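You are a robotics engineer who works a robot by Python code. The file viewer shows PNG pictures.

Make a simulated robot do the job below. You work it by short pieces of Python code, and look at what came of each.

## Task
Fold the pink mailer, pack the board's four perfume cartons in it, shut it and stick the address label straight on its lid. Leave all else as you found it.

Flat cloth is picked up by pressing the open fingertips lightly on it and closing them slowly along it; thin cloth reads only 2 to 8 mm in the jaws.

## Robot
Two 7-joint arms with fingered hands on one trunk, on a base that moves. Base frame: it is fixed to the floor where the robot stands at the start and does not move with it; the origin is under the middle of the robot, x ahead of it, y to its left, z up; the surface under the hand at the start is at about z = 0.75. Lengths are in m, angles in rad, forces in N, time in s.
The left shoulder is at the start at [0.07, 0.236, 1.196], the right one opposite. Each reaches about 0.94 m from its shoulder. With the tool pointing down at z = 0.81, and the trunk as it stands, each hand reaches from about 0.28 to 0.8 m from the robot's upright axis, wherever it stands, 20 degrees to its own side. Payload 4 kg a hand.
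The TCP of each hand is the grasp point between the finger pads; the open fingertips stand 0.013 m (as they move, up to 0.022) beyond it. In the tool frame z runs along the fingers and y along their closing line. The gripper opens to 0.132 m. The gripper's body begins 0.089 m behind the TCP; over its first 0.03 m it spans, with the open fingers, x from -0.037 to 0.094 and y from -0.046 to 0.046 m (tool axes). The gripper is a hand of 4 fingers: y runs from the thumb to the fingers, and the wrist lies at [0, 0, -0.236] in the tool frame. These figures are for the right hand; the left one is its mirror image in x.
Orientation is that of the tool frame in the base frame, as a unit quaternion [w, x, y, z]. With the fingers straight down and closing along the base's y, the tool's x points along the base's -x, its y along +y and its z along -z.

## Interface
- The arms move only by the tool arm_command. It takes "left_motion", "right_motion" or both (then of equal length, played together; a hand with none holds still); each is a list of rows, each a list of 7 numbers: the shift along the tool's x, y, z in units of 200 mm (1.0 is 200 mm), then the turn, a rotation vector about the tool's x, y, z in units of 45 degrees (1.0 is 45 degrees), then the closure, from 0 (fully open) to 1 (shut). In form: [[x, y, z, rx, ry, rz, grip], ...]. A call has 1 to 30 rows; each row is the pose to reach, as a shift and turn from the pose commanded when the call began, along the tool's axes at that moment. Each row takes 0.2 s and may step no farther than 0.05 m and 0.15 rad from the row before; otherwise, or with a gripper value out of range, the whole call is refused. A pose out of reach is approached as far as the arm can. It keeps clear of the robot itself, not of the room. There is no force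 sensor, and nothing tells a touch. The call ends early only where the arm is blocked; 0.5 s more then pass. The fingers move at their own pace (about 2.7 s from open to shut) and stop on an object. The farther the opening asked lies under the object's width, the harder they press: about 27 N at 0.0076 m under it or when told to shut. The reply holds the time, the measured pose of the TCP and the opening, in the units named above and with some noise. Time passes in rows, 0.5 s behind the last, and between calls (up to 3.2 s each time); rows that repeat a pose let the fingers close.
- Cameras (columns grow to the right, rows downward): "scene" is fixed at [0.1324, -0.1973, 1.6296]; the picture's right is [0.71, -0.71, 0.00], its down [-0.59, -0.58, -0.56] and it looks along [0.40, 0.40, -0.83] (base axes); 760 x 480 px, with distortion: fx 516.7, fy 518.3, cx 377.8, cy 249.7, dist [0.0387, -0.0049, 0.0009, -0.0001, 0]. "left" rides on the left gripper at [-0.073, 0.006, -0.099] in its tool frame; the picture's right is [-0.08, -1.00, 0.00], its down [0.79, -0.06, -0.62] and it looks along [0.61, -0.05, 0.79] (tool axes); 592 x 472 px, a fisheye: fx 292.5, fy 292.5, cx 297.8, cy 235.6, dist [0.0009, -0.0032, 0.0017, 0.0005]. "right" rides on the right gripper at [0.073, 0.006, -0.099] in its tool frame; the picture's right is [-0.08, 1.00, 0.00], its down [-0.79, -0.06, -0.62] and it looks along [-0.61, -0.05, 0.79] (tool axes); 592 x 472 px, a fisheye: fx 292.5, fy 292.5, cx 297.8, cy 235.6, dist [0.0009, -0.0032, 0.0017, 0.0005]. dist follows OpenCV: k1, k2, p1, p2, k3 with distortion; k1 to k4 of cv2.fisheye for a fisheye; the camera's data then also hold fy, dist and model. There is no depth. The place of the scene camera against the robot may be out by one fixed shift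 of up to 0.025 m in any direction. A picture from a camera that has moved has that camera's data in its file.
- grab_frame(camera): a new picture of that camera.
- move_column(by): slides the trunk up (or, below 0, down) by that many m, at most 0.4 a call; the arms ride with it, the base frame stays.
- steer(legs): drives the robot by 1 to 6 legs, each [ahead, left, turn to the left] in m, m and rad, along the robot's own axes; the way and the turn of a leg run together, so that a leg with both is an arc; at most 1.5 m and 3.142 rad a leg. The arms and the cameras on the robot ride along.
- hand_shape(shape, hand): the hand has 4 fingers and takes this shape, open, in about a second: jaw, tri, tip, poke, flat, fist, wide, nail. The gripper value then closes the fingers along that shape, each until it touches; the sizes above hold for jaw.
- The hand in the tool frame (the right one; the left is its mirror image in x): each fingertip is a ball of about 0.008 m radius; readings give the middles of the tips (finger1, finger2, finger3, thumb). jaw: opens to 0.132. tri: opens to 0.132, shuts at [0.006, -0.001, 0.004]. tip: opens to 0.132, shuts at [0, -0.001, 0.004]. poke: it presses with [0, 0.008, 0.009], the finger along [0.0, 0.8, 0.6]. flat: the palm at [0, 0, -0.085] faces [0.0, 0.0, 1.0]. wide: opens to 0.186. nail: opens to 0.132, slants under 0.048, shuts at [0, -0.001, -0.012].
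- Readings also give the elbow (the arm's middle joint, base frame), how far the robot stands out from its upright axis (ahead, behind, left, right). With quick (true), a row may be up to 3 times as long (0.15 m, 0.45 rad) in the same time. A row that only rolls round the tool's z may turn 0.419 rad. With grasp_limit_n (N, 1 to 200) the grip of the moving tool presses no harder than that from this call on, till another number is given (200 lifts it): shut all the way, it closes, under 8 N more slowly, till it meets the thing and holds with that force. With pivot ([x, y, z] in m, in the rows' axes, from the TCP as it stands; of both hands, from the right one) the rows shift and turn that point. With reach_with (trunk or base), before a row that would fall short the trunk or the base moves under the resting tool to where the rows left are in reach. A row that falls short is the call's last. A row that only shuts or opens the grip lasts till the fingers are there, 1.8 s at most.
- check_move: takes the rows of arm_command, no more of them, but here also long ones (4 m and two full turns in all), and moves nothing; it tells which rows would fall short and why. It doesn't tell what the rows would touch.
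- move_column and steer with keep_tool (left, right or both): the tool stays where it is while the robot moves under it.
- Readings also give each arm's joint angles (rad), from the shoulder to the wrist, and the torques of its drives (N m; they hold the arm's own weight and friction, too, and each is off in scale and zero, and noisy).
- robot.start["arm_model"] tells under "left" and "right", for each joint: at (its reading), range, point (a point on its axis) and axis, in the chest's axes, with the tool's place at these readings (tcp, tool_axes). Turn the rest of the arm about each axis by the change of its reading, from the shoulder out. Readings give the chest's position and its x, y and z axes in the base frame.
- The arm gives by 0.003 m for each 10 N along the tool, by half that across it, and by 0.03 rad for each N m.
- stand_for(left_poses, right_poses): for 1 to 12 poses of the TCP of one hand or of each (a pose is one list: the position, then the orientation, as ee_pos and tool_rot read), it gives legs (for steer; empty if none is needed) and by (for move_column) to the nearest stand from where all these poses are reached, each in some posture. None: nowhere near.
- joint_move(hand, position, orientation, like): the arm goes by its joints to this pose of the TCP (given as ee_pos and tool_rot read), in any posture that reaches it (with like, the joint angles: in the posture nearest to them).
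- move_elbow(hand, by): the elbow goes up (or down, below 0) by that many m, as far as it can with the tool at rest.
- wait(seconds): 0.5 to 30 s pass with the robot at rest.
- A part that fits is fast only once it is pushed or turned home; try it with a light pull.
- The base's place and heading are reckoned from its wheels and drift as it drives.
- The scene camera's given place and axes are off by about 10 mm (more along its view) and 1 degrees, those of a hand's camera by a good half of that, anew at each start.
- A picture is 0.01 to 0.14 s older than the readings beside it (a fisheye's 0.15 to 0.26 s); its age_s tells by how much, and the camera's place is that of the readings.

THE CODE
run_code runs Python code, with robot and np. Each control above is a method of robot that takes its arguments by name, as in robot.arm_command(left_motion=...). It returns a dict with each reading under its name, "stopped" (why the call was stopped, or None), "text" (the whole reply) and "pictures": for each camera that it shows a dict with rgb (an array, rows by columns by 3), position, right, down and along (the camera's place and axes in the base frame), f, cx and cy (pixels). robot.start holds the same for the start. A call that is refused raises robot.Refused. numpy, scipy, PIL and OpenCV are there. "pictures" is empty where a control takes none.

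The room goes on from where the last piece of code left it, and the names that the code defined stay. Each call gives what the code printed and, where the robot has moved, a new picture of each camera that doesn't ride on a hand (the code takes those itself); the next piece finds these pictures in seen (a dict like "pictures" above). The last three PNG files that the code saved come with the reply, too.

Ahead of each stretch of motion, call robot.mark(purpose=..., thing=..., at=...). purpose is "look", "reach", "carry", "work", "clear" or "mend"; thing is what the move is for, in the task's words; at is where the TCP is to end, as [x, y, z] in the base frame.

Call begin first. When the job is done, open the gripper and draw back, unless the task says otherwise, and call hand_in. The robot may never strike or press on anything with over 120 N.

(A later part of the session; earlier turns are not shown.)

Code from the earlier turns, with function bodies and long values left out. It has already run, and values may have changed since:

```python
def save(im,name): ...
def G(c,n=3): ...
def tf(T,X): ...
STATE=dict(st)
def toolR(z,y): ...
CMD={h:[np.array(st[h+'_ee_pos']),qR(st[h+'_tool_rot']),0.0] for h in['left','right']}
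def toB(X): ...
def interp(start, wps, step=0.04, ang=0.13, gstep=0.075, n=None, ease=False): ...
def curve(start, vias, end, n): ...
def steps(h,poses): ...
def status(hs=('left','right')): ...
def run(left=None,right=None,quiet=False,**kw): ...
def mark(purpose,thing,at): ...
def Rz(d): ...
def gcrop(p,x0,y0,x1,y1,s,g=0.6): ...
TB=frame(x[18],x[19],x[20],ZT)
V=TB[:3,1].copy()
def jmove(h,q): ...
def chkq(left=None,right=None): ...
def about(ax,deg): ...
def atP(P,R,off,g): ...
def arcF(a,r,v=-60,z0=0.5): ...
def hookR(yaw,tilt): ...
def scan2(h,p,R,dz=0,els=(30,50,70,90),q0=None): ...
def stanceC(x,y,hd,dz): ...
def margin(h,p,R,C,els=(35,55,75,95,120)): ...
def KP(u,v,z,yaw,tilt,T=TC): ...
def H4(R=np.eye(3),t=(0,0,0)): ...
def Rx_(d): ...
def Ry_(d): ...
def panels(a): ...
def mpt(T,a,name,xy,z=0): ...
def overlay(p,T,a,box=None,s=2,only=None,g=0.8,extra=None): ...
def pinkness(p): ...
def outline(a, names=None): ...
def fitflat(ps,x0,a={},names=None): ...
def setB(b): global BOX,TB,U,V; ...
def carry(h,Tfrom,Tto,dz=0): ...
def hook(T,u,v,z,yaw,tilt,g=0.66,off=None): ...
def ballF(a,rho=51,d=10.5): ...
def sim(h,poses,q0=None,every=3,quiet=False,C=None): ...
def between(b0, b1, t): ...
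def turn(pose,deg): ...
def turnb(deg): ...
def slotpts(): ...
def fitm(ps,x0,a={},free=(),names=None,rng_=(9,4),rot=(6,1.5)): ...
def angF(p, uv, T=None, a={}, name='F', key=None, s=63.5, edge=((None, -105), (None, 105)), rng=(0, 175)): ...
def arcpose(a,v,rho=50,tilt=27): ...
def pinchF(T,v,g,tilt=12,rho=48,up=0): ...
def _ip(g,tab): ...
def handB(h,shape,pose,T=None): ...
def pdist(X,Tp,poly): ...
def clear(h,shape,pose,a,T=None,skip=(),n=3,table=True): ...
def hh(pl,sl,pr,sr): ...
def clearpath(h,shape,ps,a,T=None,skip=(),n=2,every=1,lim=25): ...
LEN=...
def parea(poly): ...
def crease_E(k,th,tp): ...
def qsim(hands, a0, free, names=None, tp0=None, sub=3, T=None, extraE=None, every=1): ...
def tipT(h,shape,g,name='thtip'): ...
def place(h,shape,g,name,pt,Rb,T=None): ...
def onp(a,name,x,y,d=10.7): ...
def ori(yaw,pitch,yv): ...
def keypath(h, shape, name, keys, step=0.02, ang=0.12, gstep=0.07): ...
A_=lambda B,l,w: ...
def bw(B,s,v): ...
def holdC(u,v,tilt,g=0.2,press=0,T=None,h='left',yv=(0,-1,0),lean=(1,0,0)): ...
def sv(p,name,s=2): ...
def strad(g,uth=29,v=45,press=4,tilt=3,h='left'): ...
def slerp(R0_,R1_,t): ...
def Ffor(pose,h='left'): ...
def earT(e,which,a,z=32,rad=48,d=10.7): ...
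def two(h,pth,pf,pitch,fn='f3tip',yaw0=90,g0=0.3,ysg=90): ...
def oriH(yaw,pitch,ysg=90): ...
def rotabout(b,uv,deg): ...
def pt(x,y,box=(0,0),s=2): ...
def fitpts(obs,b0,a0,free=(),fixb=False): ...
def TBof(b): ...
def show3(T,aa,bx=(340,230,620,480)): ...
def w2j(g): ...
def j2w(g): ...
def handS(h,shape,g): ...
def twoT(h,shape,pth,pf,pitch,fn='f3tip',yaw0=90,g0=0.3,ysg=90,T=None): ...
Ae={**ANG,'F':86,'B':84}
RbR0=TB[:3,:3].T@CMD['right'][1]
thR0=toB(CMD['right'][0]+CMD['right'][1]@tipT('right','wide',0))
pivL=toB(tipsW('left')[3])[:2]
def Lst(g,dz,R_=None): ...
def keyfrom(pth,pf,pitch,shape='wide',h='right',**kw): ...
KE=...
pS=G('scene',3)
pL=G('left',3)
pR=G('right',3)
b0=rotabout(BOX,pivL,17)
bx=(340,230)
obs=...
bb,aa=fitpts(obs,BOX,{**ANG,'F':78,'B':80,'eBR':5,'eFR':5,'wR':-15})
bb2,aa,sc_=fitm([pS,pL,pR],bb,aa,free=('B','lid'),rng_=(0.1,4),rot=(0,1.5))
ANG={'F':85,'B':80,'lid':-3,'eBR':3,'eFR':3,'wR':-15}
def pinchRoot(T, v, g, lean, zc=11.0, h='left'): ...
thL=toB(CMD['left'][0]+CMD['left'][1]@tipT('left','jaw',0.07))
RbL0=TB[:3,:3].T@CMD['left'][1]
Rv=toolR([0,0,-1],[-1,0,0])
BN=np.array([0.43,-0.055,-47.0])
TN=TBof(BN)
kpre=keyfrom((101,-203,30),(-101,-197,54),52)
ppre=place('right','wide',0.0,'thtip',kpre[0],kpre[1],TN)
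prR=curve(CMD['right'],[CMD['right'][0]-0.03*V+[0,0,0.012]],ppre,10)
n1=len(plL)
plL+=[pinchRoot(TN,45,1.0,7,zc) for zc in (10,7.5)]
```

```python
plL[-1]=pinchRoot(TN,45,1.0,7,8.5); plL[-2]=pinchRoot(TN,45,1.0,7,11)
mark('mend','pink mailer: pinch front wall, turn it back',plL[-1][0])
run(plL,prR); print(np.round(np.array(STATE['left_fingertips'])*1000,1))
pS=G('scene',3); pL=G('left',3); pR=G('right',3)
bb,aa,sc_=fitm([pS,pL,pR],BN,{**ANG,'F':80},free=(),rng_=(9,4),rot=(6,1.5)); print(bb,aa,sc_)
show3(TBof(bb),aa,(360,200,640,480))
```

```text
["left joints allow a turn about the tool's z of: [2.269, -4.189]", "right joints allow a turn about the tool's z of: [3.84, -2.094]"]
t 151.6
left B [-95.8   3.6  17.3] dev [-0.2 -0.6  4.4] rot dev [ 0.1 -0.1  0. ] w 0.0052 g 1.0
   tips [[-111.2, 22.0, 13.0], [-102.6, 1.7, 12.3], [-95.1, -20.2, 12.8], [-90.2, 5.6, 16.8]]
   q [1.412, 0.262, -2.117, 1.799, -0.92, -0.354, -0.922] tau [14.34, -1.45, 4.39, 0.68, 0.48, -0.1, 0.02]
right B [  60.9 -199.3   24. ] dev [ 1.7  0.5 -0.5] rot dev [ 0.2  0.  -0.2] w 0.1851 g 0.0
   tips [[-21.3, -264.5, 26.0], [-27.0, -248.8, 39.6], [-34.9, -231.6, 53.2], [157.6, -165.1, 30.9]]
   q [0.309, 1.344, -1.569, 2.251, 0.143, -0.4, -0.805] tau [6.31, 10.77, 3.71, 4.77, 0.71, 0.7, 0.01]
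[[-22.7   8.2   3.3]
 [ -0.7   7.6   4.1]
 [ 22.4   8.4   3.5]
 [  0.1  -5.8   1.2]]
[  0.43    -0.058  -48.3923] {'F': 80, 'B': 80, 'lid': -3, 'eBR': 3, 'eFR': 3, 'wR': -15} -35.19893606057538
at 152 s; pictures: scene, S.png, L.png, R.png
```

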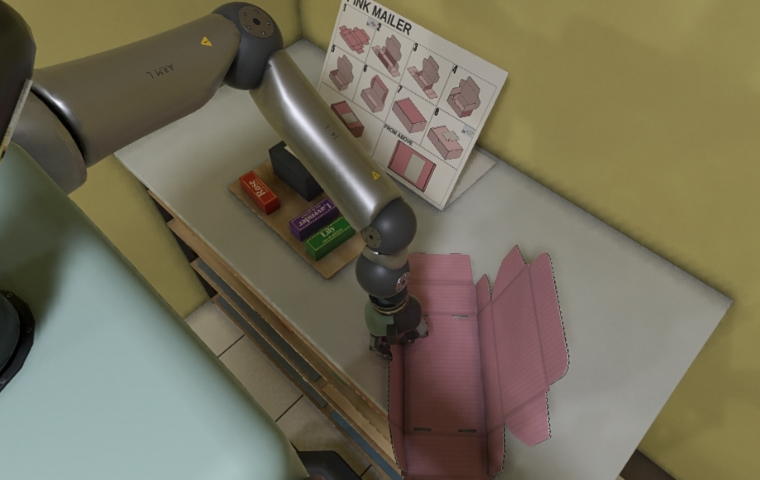

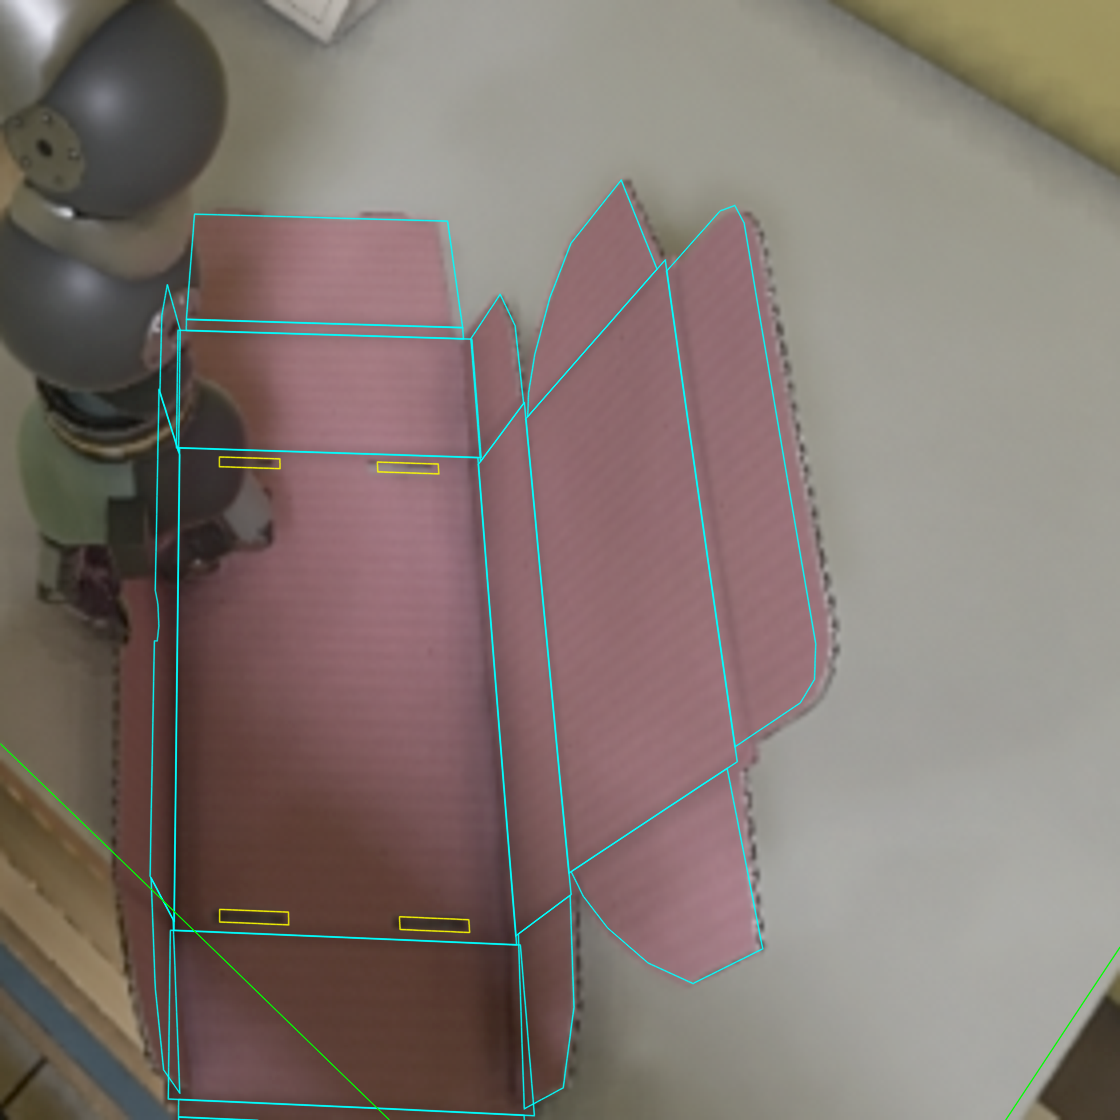

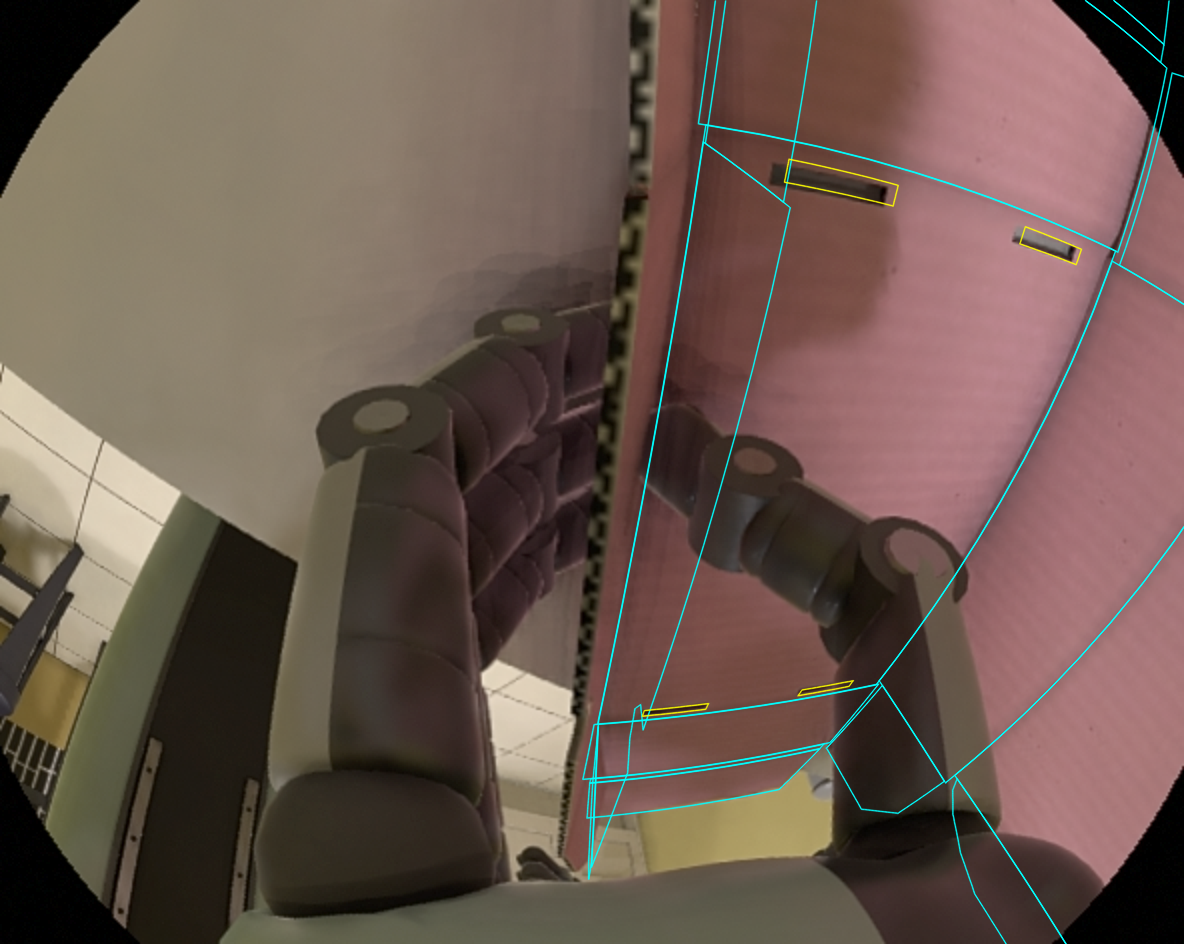

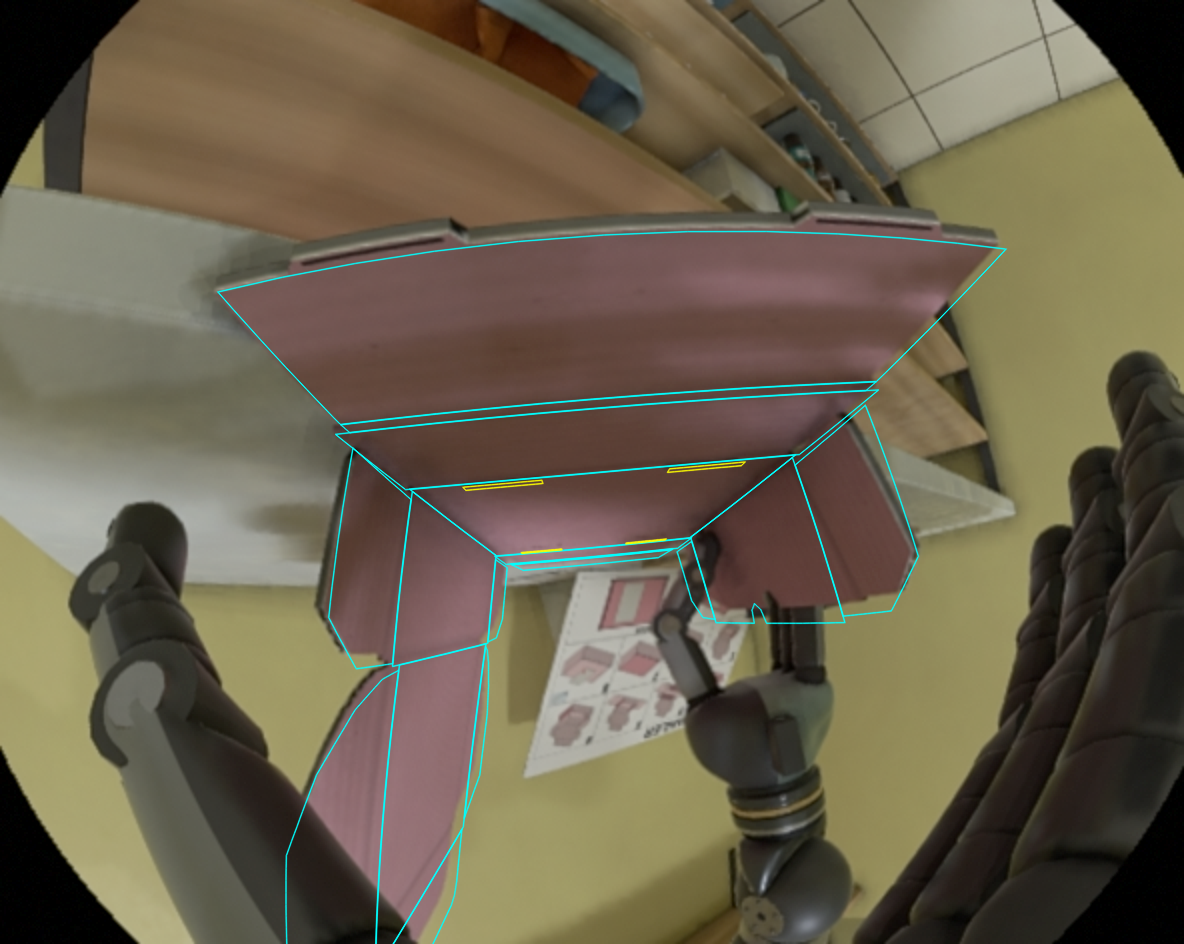

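```python
bx=(360,200)
obs=[(pL,pt(830,184),'base',(-36.5,102)),(pL,pt(1045,246),'base',(36.5,102)),(pL,pt(675,711),'base',(-36.5,-102)),(pL,pt(826,689),'base',(36.5,-102)),
(pS,pt(400,466,bx,4),'base',(36.5,102)),(pS,pt(251,918,bx,4),'base',(-36.5,-102)),(pS,pt(431,924,bx,4),'base',(36.5,-102))]
bb,aa=fitpts(obs,bb,{**ANG,'F':70,'eFR':10}); print(bb)
setB(bb)
obs=[(pR,pt(917,555),'eFR',(65,-45,-1)),(pR,pt(848,415),'eFR',(65,-3,-1)),(pR,pt(880,598),'eFR',(40,-59.5,-1)),(pL,pt(635,195),'F',(63.5,-105,-0.9)),(pR,pt(320,605),'eBR',(65,45,-1)),(pR,pt(352,452),'eBR',(65,3,-1)),
(pS,pt(626,180,bx,4),'wL',(53.5,-109.5)),(pS,pt(765,948,bx,4),'wR',(53.5,109.5)),(pS,pt(503,294,bx,4),'eBL',(65,-45)),(pS,pt(671,265,bx,4),'lid',(135,97))]
bb,aa=fitpts(obs,bb,{**ANG,'F':70,'eFR':10},free=('F','eFR','B','eBR','lid','wR'),fixb=True); print(aa); ANG=aa
status()
Ae={**ANG,'F':76,'B':83}
KE=[keyfrom((101,-166,19),(-104,-158,40),52),keyfrom((84,-163,16),(-86,-154,40),52)]
KE+=[keyfrom(earT(e,'eBR',Ae,z=zt_,rad=rd),earT(ef,'eFR',Ae,z=zf,rad=rd-7),50) for e,ef,zt_,zf,rd in ((24,26,15,42,53),(48,50,18,42,51))]
RbR0=TB[:3,:3].T@CMD['right'][1]; thR0=toB(CMD['right'][0]+CMD['right'][1]@tipT('right','wide',0))
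prR=keypath('right','wide','thtip',[(thR0,RbR0,0.0),(*KE[0],3)]+KE[1:])[1:]
clearpath('right','wide',prR,ANG,n=2,lim=6)
for Le in (58,210):
    LEN['eFR']=LEN['eBR']=Le
    o,tp=qsim([('right','wide',prR)],ANG,['F','B','eFR','eBR'],names=['F','B','eFR','eBR'],tp0={'F':70,'B':81.5,'eFR':10,'eBR':2},every=3)
```

```text
res [0.1 0.7 0.6 0.8 0.6 0.5 0.5]
[  0.4284  -0.0569 -47.6436]
res [2.1 0.9 7.  2.8 3.  0.9 0.  0.3 0.9 2.2]
{'F': 73.4, 'B': 73.3, 'lid': 4.0, 'eBR': 5.1, 'eFR': 10.6, 'wR': -8.8}
left B [-72.9  46.1  17.3] dev [-0.4 -0.5  4.4] rot dev [ 0.  -0.2  0. ] w 0.0052 g 1.0
   tips [[-80.9, 68.7, 13.0], [-80.0, 46.7, 12.3], [-80.6, 23.6, 12.8], [-67.0, 46.1, 16.8]]
   q [1.412, 0.262, -2.117, 1.799, -0.92, -0.354, -0.922] tau [14.34, -1.45, 4.39, 0.68, 0.48, -0.1, 0.02]
right B [   2.9 -198.7   24. ] dev [ 1.8 -0.1 -0.5] rot dev [ 0.1 -0.1 -0.2] w 0.1851 g 0.0
   tips [[-96.9, -231.1, 26.0], [-96.7, -214.4, 39.6], [-98.1, -195.5, 53.2], [105.5, -200.5, 30.9]]
   q [0.309, 1.344, -1.569, 2.251, 0.143, -0.4, -0.805] tau [6.31, 10.77, 3.71, 4.77, 0.71, 0.7, 0.01]
[ 101 -166   19] [-104 -158   40] [96.46  0.    3.94] [ 3.  -0.1 -0.3]
[  84 -163   16] [ -86 -154   40] [98.34  0.18  6.19] [ 0. -0. -0.]
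[  59. -158.   15.] [ -68. -151.   42.] [102.35   0.41   9.22] [ 0. -0.  0.]
[  40. -147.   18.] [ -51. -141.   42.] [105.98   0.6   10.15] [ 0.  0. -0.]
  2 [('eFR', 0.6, 'f3M'), ('eBR', 4.7, 'thM')]
  3 [('eFR', -0.6, 'f3M'), ('eBR', 2.0, 'thM')]
  4 [('eFR', -1.1, 'f3M'), ('eBR', -0.6, 'thM')]
  5 [('eFR', -3.6, 'f3D'), ('eBR', -2.9, 'thM')]
  6 [('eFR', -7.8, 'f3D'), ('eBR', -5.8, 'thD')]
  7 [('eBR', -9.0, 'thD'), ('eFR', -5.8, 'f3D')]
  8 [('eFR', -8.5, 'f3tip'), ('eBR', -6.2, 'thtip')]
  9 [('eFR', -6.2, 'f2tip'), ('eBR', -0.1, 'thtip')]
  10 [('eFR', -5.6, 'f2tip'), ('iR', 3.3, 'f1tip')]
  11 [('eFR', 0.5, 'f2tip'), ('iR', 3.4, 'f1tip')]
  12 [('rR', 3.2, 'f1tip'), ('iR', 3.2, 'f1tip')]
0 {'F': 70, 'B': 81, 'eFR': 10, 'eBR': 2} []
3 {'F': 71, 'B': 81, 'eFR': 14, 'eBR': 2} [('R.f3M', 'eFR', [65, -55, -7], 0.1)]
6 {'F': 73, 'B': 82, 'eFR': 19, 'eBR': 9} [('R.f3M', 'eFR', [66, -56, -4], 0.3), ('R.f3D', 'eFR', [56, -49, -10], 0.0), ('R.thM', 'eBR', [70, 33, -10], 0.1)]
9 {'F': 74, 'B': 83, 'eFR': 28, 'eBR': 24} [('R.f3D', 'eFR', [56, -46, -10], 0.3), ('R.thtip', 'eBR', [53, 12, -11], 0.3)]
12 {'F': 75, 'B': 83, 'eFR': 49, 'eBR': 48} [('R.f3tip', 'eFR', [45, -34, -9], 0.7), ('R.thtip', 'eBR', [51, 13, -11], 0.6)]
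0 {'F': 70, 'B': 81, 'eFR': 10, 'eBR': 2} []
3 {'F': 72, 'B': 81, 'eFR': 13, 'eBR': 2} [('R.f3M', 'eFR', [65, -56, -7], 0.3)]
6 {'F': 75, 'B': 84, 'eFR': 17, 'eBR': 8} [('R.f3D', 'eFR', [56, -49, -10], 0.4), ('R.thM', 'eBR', [70, 33, -10], 0.3)]
9 {'F': 80, 'B': 86, 'eFR': 23, 'eBR': 23} [('R.f3D', 'eFR', [54, -48, -9], 0.7), ('R.thtip', 'eBR', [53, 13, -10], 1.2)]
12 {'F': 93, 'B': 89, 'eFR': 36, 'eBR': 46} [('R.f3tip', 'eFR', [39, -41, -9], 2.0), ('R.thtip', 'eBR', [50, 16, -10], 2.0)]
at 152 s; pictures: none, as the robot has not moved
```

```python
ANG.update({'B':80,'lid':-3,'F':71,'wR':-13}); LEN['eFR']=LEN['eBR']=58
KE[0]=keyfrom((100,-168,19),(-102,-160,38),52)
prR=keypath('right','wide','thtip',[(thR0,RbR0,0.0),(*KE[0],3)]+KE[1:])[1:]
mark('work','pink mailer: fold right ears in',prR[-1][0])
run(None,prR); status(('left',))
pS=G('scene',3); pL=G('left',3); pR=G('right',3)
aa={**ANG,'F':75,'B':83,'eFR':49,'eBR':48}
show3(TB,aa,(360,200,640,480))
```

```text
[ 100 -168   19] [-102 -160   38] [95.8   0.    3.15] [ 0. -0. -0.]
["right joints allow a turn about the tool's z of: [3.665, -2.269]"]
t 154.8
right B [  -4.2 -157.4   27.7] dev [ 1.  -1.4  1.5] rot dev [ 0.2 -0.1 -0.2] w 0.1045 g 0.601
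   tips [[-45.3, -177.4, 13.2], [-47.9, -160.0, 28.1], [-74.0, -145.3, 45.4], [46.1, -144.9, 15.9]]
   q [0.387, 1.269, -1.513, 2.204, -0.024, -0.36, -0.709] tau [7.19, 9.8, 4.72, 5.38, 1.01, 0.84, -0.1]
left B [-72.3  46.   17.1] dev [ 0.3 -0.6  4.2] rot dev [-0.1 -0.2  0.1] w 0.0057 g 1.0
   tips [[-80.3, 68.6, 12.7], [-79.3, 46.6, 12.1], [-79.9, 23.5, 12.6], [-66.4, 46.0, 16.6]]
   q [1.412, 0.262, -2.115, 1.799, -0.92, -0.354, -0.92] tau [14.06, -1.41, 3.96, 0.59, 0.17, -0.13, 0.01]
at 156 s; pictures: scene, S.png, L.png, R.png
```

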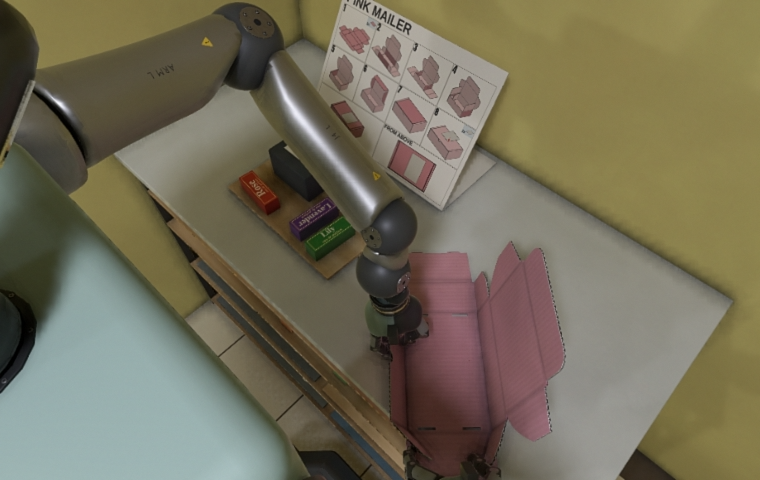

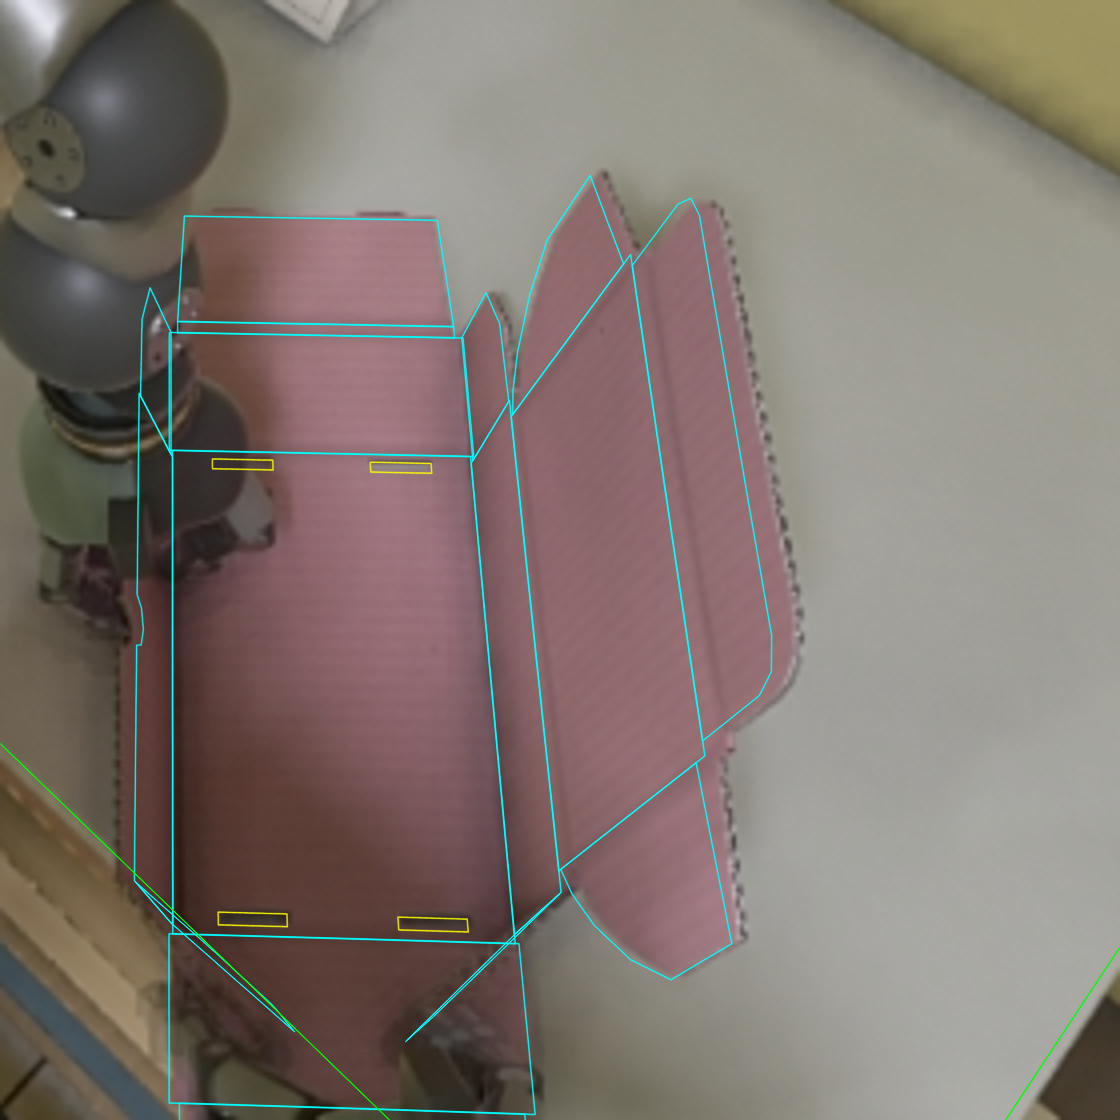

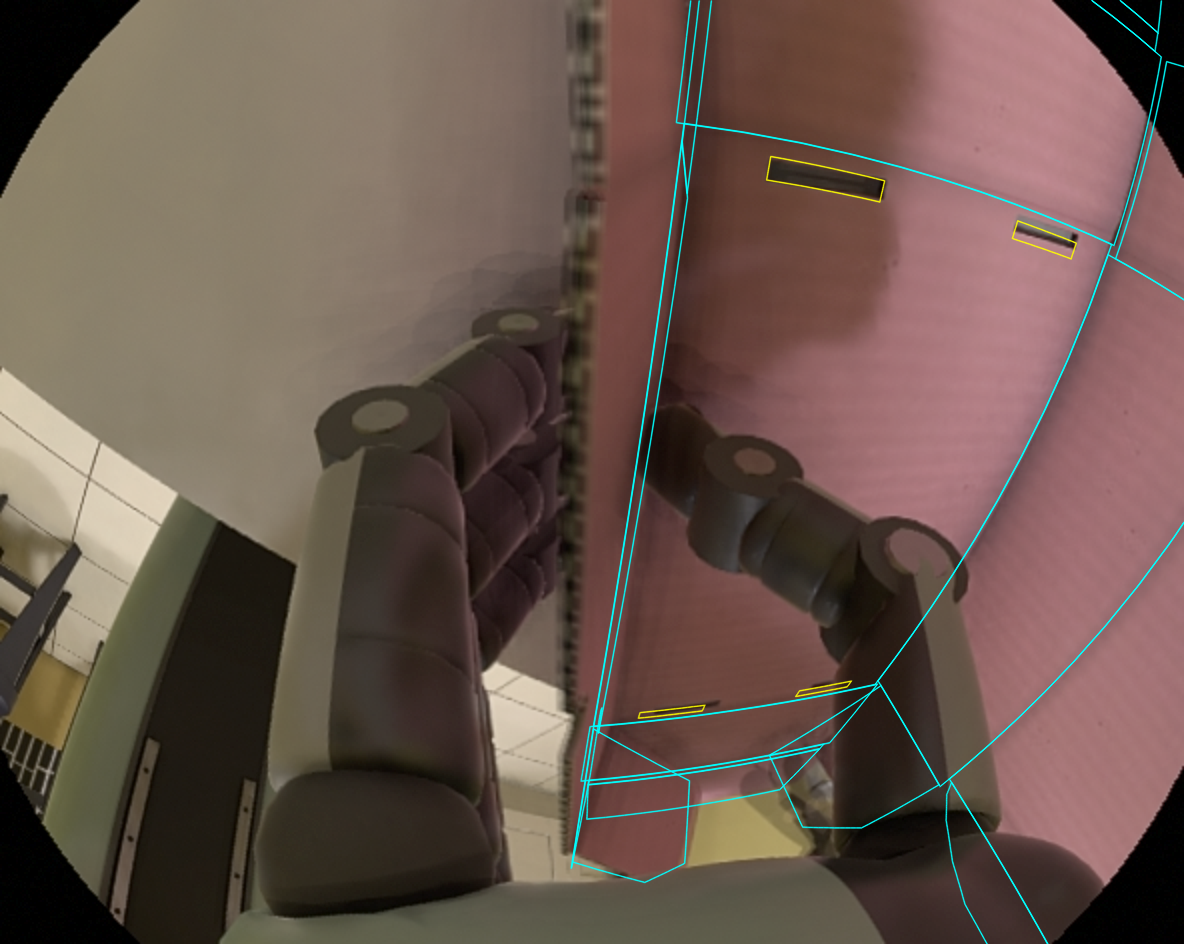

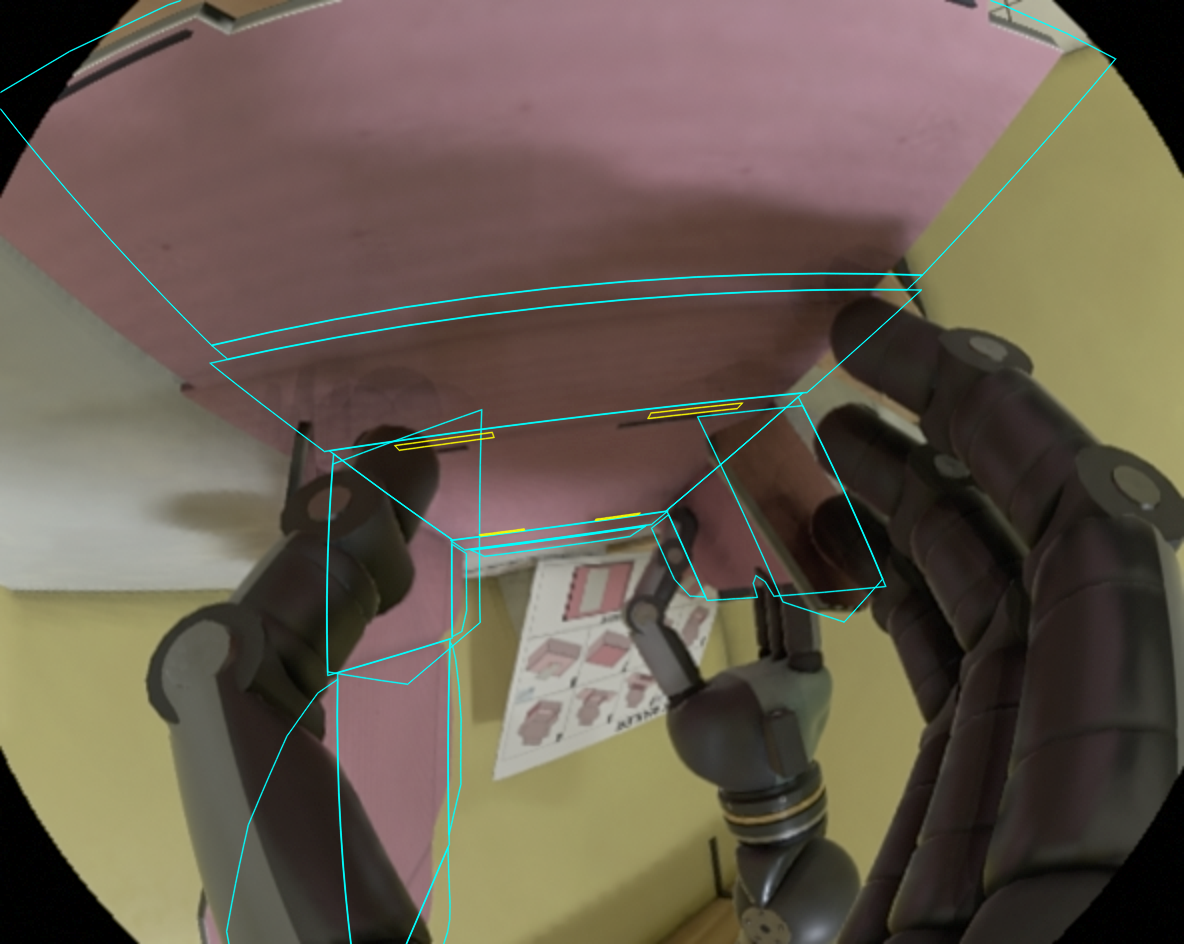

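```python
save(gcrop(pR,60,150,280,400,4,0.55),'/tmp/R.png'); save(gcrop(pL,250,330,480,460,5,0.6),'/tmp/L.png'); save(gcrop(pS,380,400,530,480,8,0.6),'/tmp/S.png')
print(np.round(np.array(STATE['right_fingertips'])*1000,1), tipT('right','wide',CMD['right'][2]))
```

```text
[[ 23.2  41.6   5.8]
 [  0.2  43.4   5.7]
 [-23.1  69.1   6.1]
 [ -0.3 -52.5   8. ]] [ 0.     -0.0466  0.0037]
at 156 s; pictures: R.png, L.png, S.png
```

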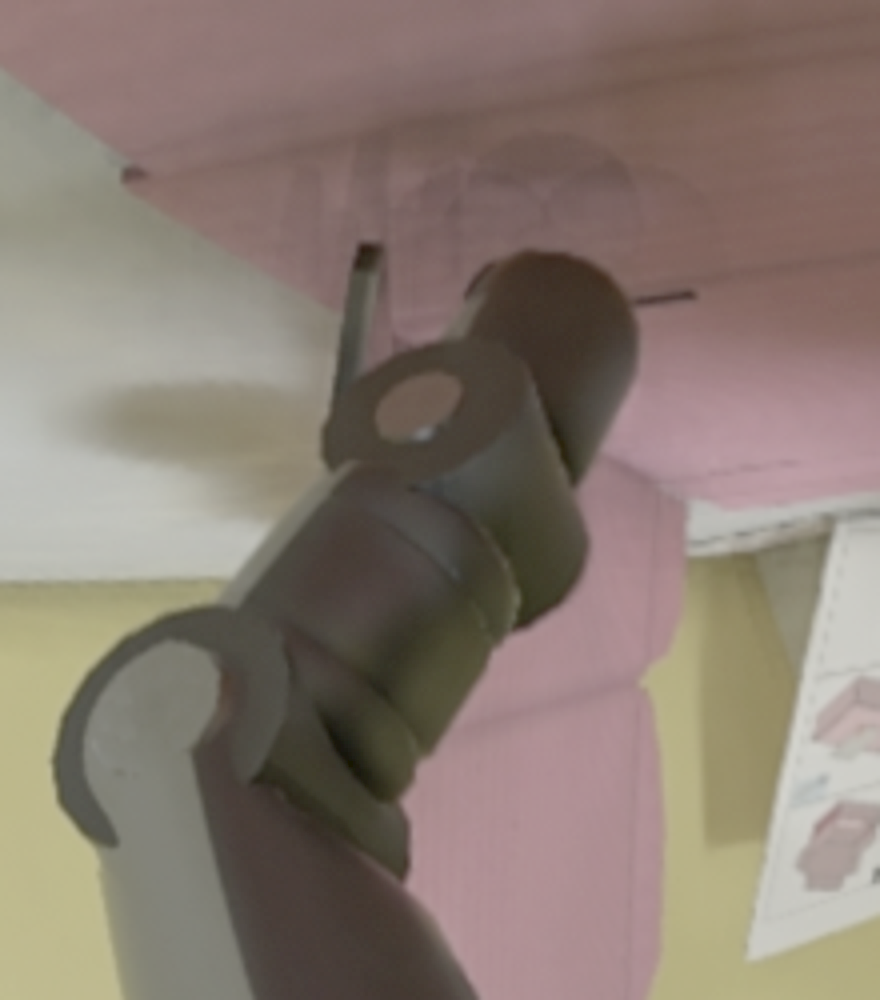

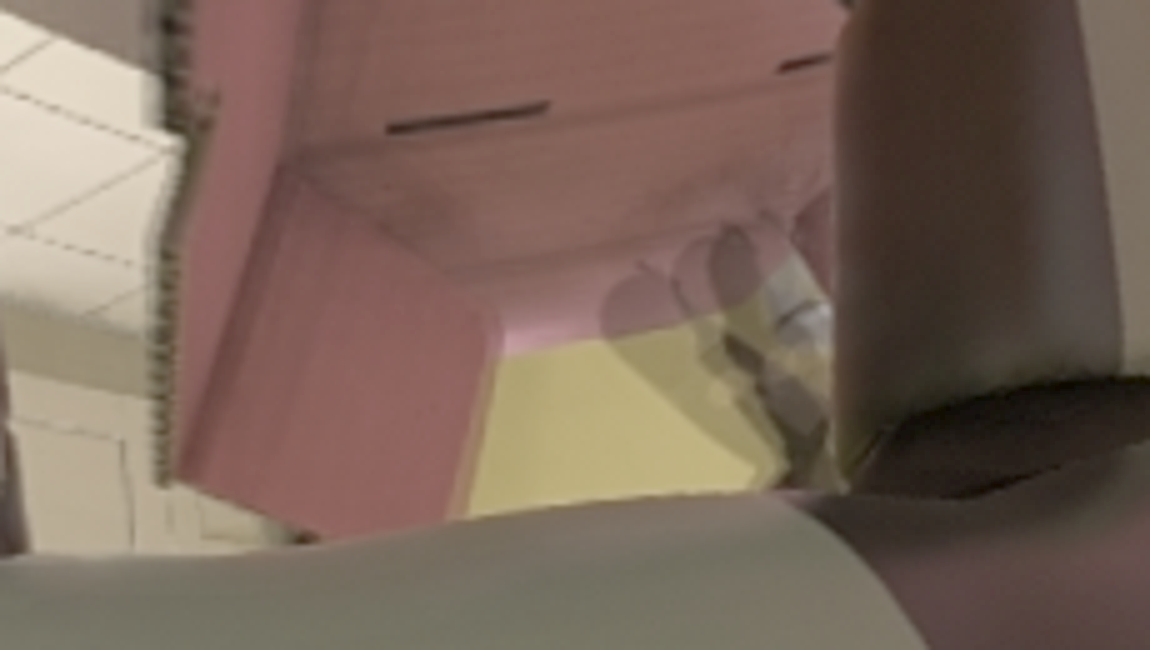

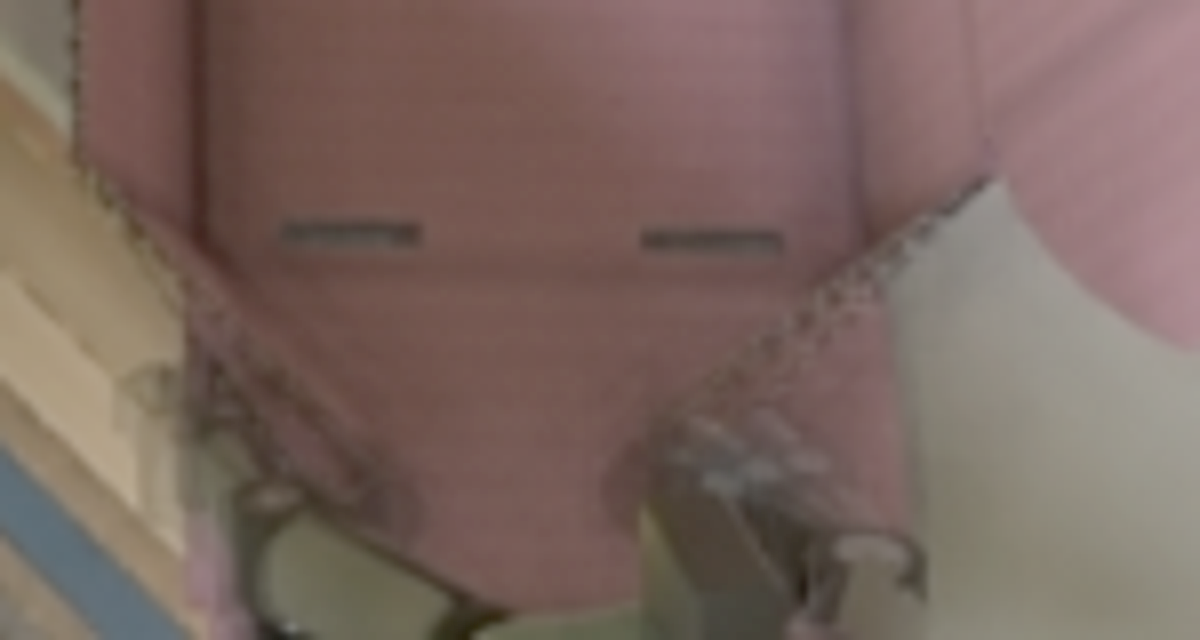

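```python
r=robot.grab_frame(camera='right'); print(r.keys()); print(r['text'][:1500])
pS=G('scene',3); pL=G('left',3); pR=G('right',3)
show3(TB,aa,(360,200,640,480))
```

```text
dict_keys(['stopped', 'text', 'taken', 'pictures'])
taken
at 156 s; pictures: S.png, L.png, R.png
```

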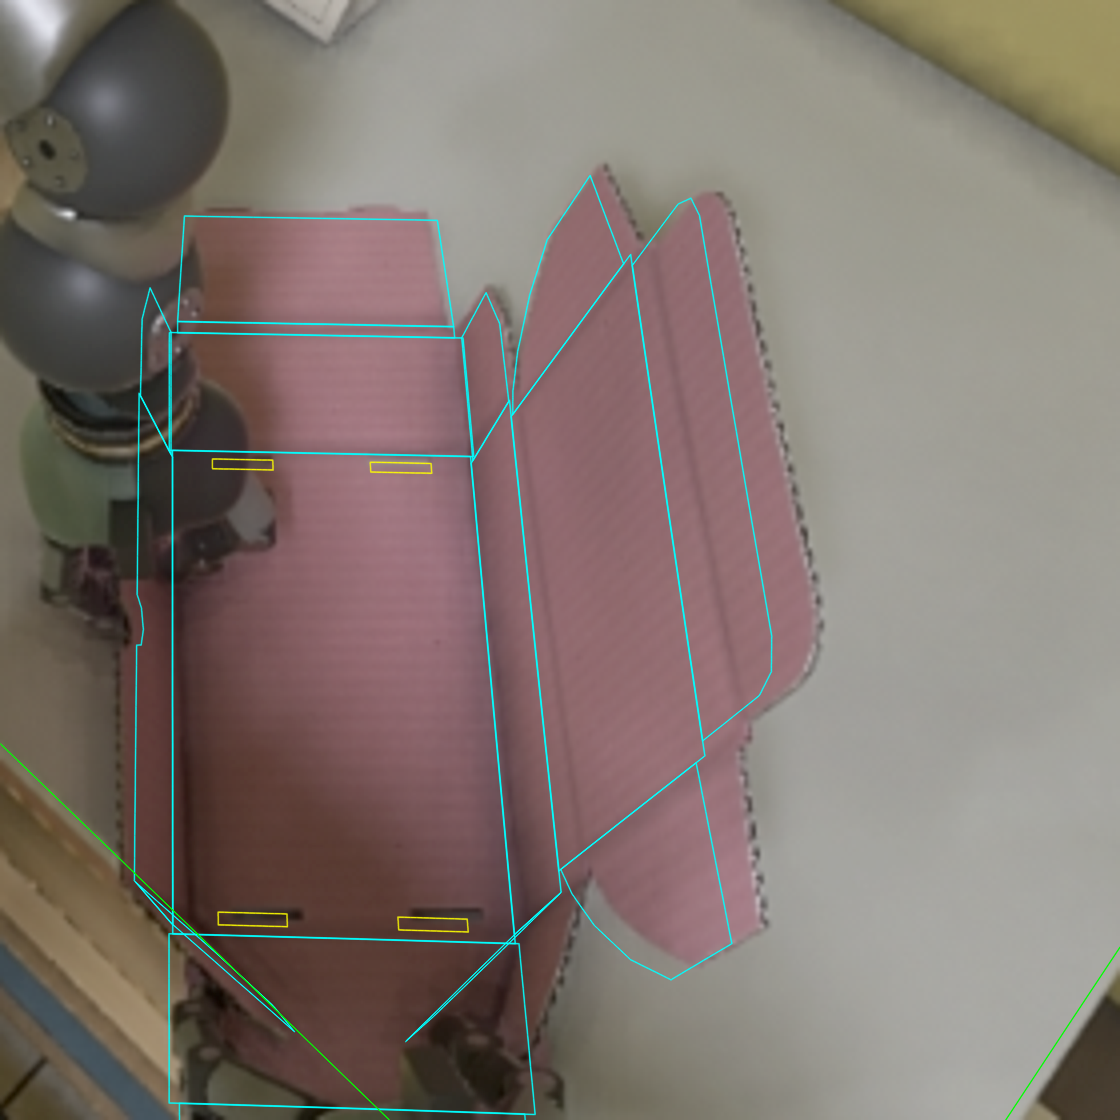

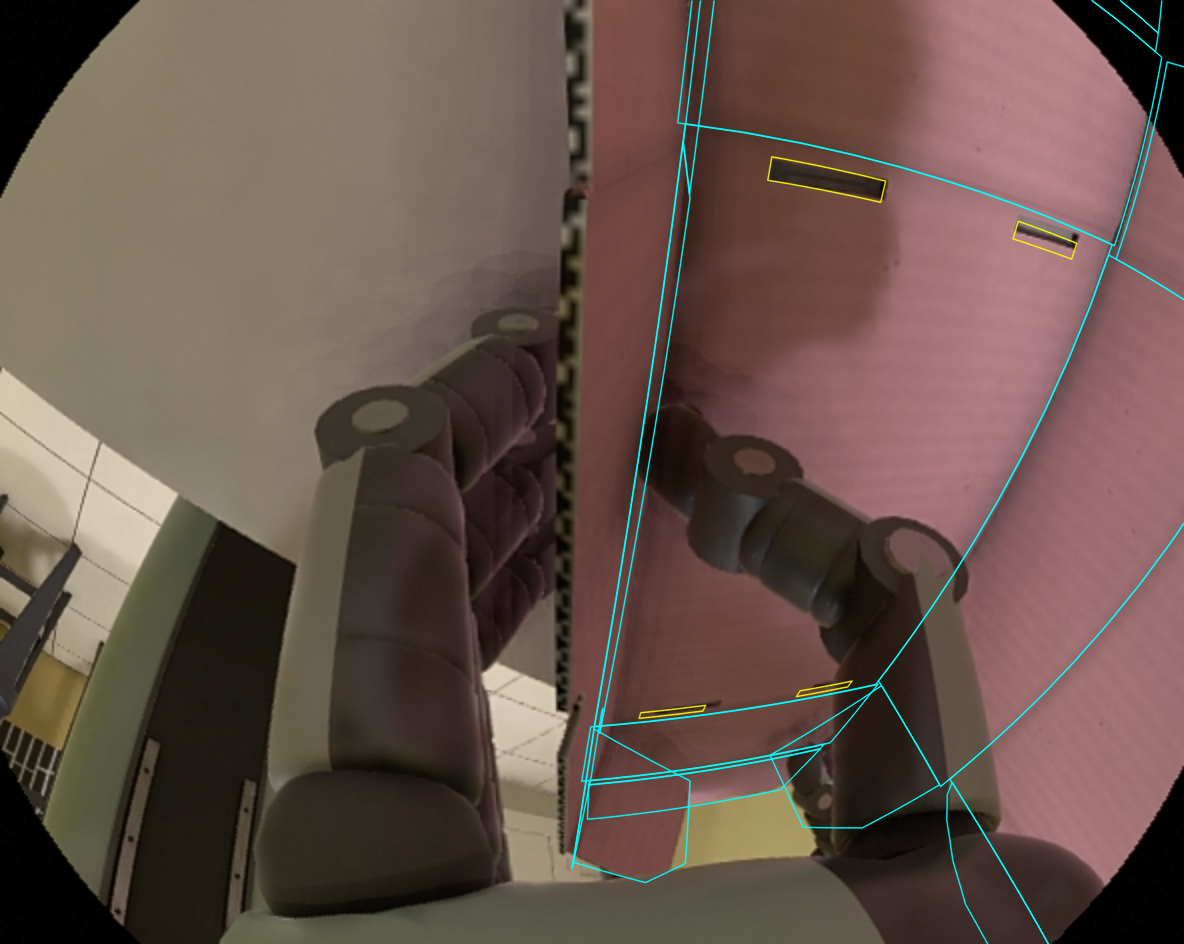

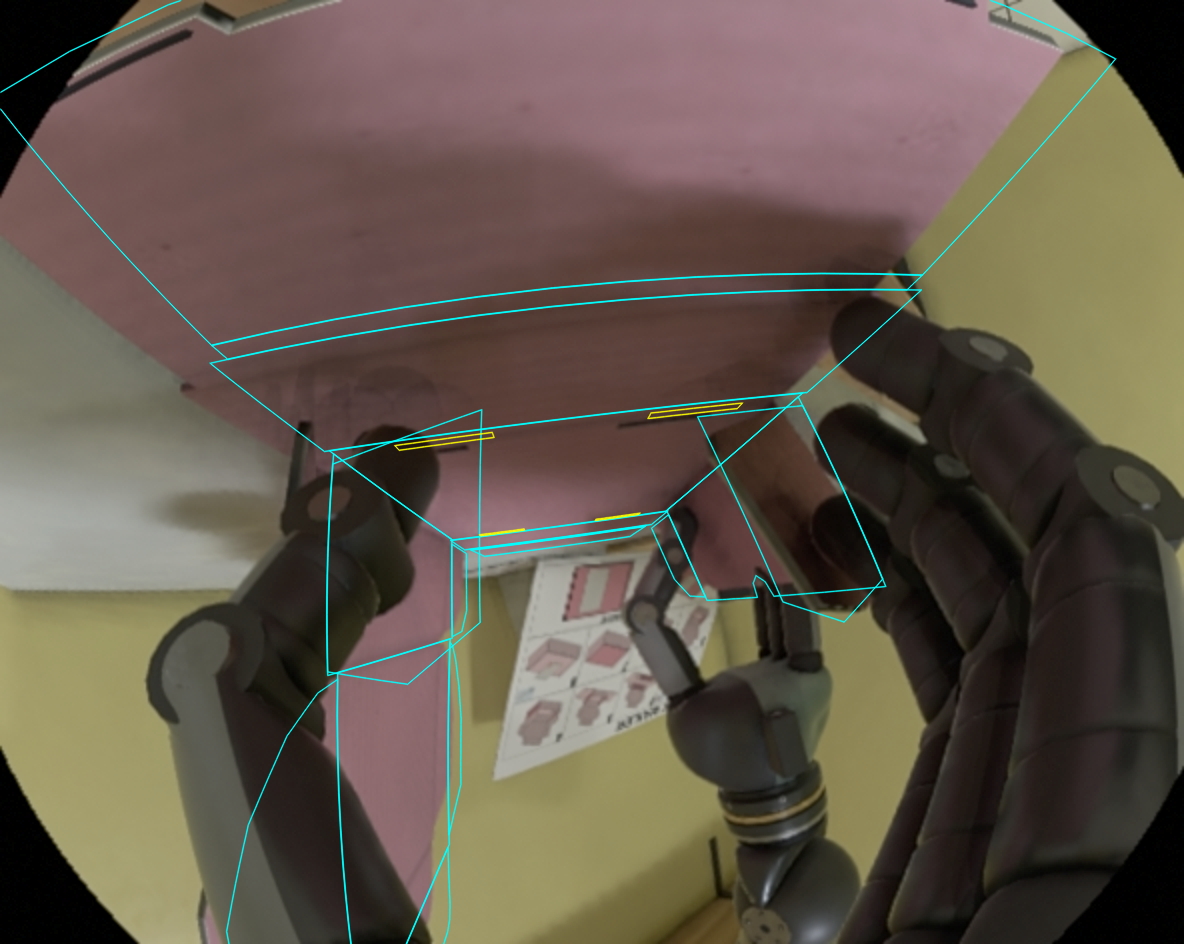

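```python
setB(rotabout(BOX,(-73,46),0.8)); ANG.update({'F':70,'B':79,'eFR':50,'eBR':18})
gE=CMD['right'][2]
RbR0=TB[:3,:3].T@CMD['right'][1]; f3R0=toB(CMD['right'][0]+CMD['right'][1]@tipT('right','wide',gE,'f3tip')); print(f3R0)
Ae={**ANG,'F':70}
KF=[(f3R0,RbR0,gE)]
for e,rd,yw,z_ in ((70,42,92,44),(92,40,84,45),(118,42,82,44),(135,45,84,43),(146,47,86,42)):
    KF.append((earT(e,'eFR',Ae,z=z_,rad=rd,d=9.7),oriH(yw,48)@Rz(3),gE,2)); print(e,np.round(KF[-1][0]))
prR=keypath('right','wide','f3tip',KF)[1:]
o,tp=qsim([('right','wide',prR)],ANG,['F','B','eFR','eBR'],names=['F','B','eFR','eBR'],tp0={'F':70,'B':81,'eFR':15,'eBR':16},every=1,extraE=lambda aa,P:0.5*1e-4*(aa['F']-70)**2)
clearpath('right','wide',prR,ANG,skip=('eFR','eBR'),n=2,lim=12,every=2); print(hh([CMD['left']],'jaw',prR,'wide'))
```

```text
[ -54.0182 -141.7627   42.    ]
70 [ -46. -128.   44.]
92 [ -42. -113.   45.]
118 [-40. -94.  44.]
135 [-43. -80.  43.]
146 [-47. -71.  42.]
0 {'F': 71, 'B': 81, 'eFR': 59, 'eBR': 16} [('R.f3tip', 'eFR', [42, -33, -9], 0.8)]
1 {'F': 71, 'B': 81, 'eFR': 69, 'eBR': 15} [('R.f3tip', 'eFR', [42, -33, -9], 0.8)]
2 {'F': 71, 'B': 81, 'eFR': 80, 'eBR': 16} [('R.f3tip', 'eFR', [40, -32, -9], 1.0)]
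3 {'F': 70, 'B': 81, 'eFR': 91, 'eBR': 16} [('R.f3tip', 'eFR', [40, -31, -9], 1.0)]
4 {'F': 69, 'B': 81, 'eFR': 105, 'eBR': 16} [('R.f3tip', 'eFR', [41, -30, -9], 1.1)]
5 {'F': 68, 'B': 81, 'eFR': 117, 'eBR': 16} [('R.f3tip', 'eFR', [43, -29, -9], 1.1)]
6 {'F': 68, 'B': 81, 'eFR': 125, 'eBR': 16} [('R.f3tip', 'eFR', [44, -28, -9], 1.2)]
7 {'F': 67, 'B': 81, 'eFR': 133, 'eBR': 16} [('R.f3tip', 'eFR', [46, -28, -9], 1.2)]
8 {'F': 67, 'B': 81, 'eFR': 139, 'eBR': 16} [('R.f3tip', 'eFR', [47, -28, -9], 1.2)]
9 {'F': 67, 'B': 81, 'eFR': 144, 'eBR': 16} [('R.f3tip', 'eFR', [48, -28, -9], 1.2)]
  0 [('sR', 3.4, 'f1tip'), ('rR', 3.5, 'f1tip')]
  2 [('sR', 4.1, 'f1tip'), ('rR', 12.1, 'f1tip')]
  4 [('sR', 4.1, 'f1tip'), ('table', 10.3, 'f1tip')]
  6 [('sR', 3.1, 'f1tip'), ('table', 4.8, 'f1tip')]
  8 [('base', 2.1, 'f1tip'), ('sR', 2.1, 'f1tip')]
(90.2, 9, 'conn', 'f3M')
at 156 s; pictures: none, as the robot has not moved
```

```python
KF=[(f3R0,RbR0,gE)]
for e,rd,yw,z_ in ((70,42,92,45),(92,40,84,47),(118,42,82,47),(135,45,84,47),(147,47,86,46)):
    KF.append((earT(e,'eFR',Ae,z=z_,rad=rd,d=9.7),oriH(yw,48)@Rz(3),gE,2))
prR=keypath('right','wide','f3tip',KF)[1:]; prR+=[prR[-1]]*2
mark('work','pink mailer: fold front right ear in',prR[-1][0])
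run(None,prR); status(('left',)); print(np.round(np.array(STATE['right_fingertips'])*1000,1))
pS=G('scene',2); pL=G('left',2); pR=G('right',2)
aa={**ANG,'F':68,'eFR':144,'eBR':17}
show3(TB,aa,(360,200,640,480))
```

```text
["right joints allow a turn about the tool's z of: [3.84, -2.269]"]
t 159.2
right B [ -5.2 -97.1  32.3] dev [ 1.7 -1.  -0.5] rot dev [ 0.1  0.1 -0. ] w 0.074 g 0.601
   tips [[-51.9, -106.1, 15.2], [-49.2, -89.1, 29.4], [-47.1, -72.0, 45.7], [41.1, -99.8, 28.1]]
   q [0.353, 1.077, -1.531, 2.211, 0.253, -0.668, -0.761] tau [8.2, 7.69, 4.9, 6.04, 0.77, 0.76, 0.14]
left B [-72.   46.1  16.5] dev [ 0.6 -0.5  3.6] rot dev [-0.1 -0.4  0.2] w 0.0056 g 1.0
   tips [[-79.9, 69.0, 12.0], [-80.2, 46.2, 11.9], [-79.8, 23.7, 12.0], [-65.6, 46.8, 17.2]]
   q [1.412, 0.26, -2.117, 1.799, -0.92, -0.358, -0.918] tau [14.2, -0.73, 4.23, 0.79, 0.14, -0.08, -0.03]
[[ 23.   44.7   4.5]
 [  0.7  44.4   5.5]
 [-23.   44.8   4.9]
 [  0.  -46.5   3.4]]
at 159 s; pictures: scene, S.png, L.png, R.png
```

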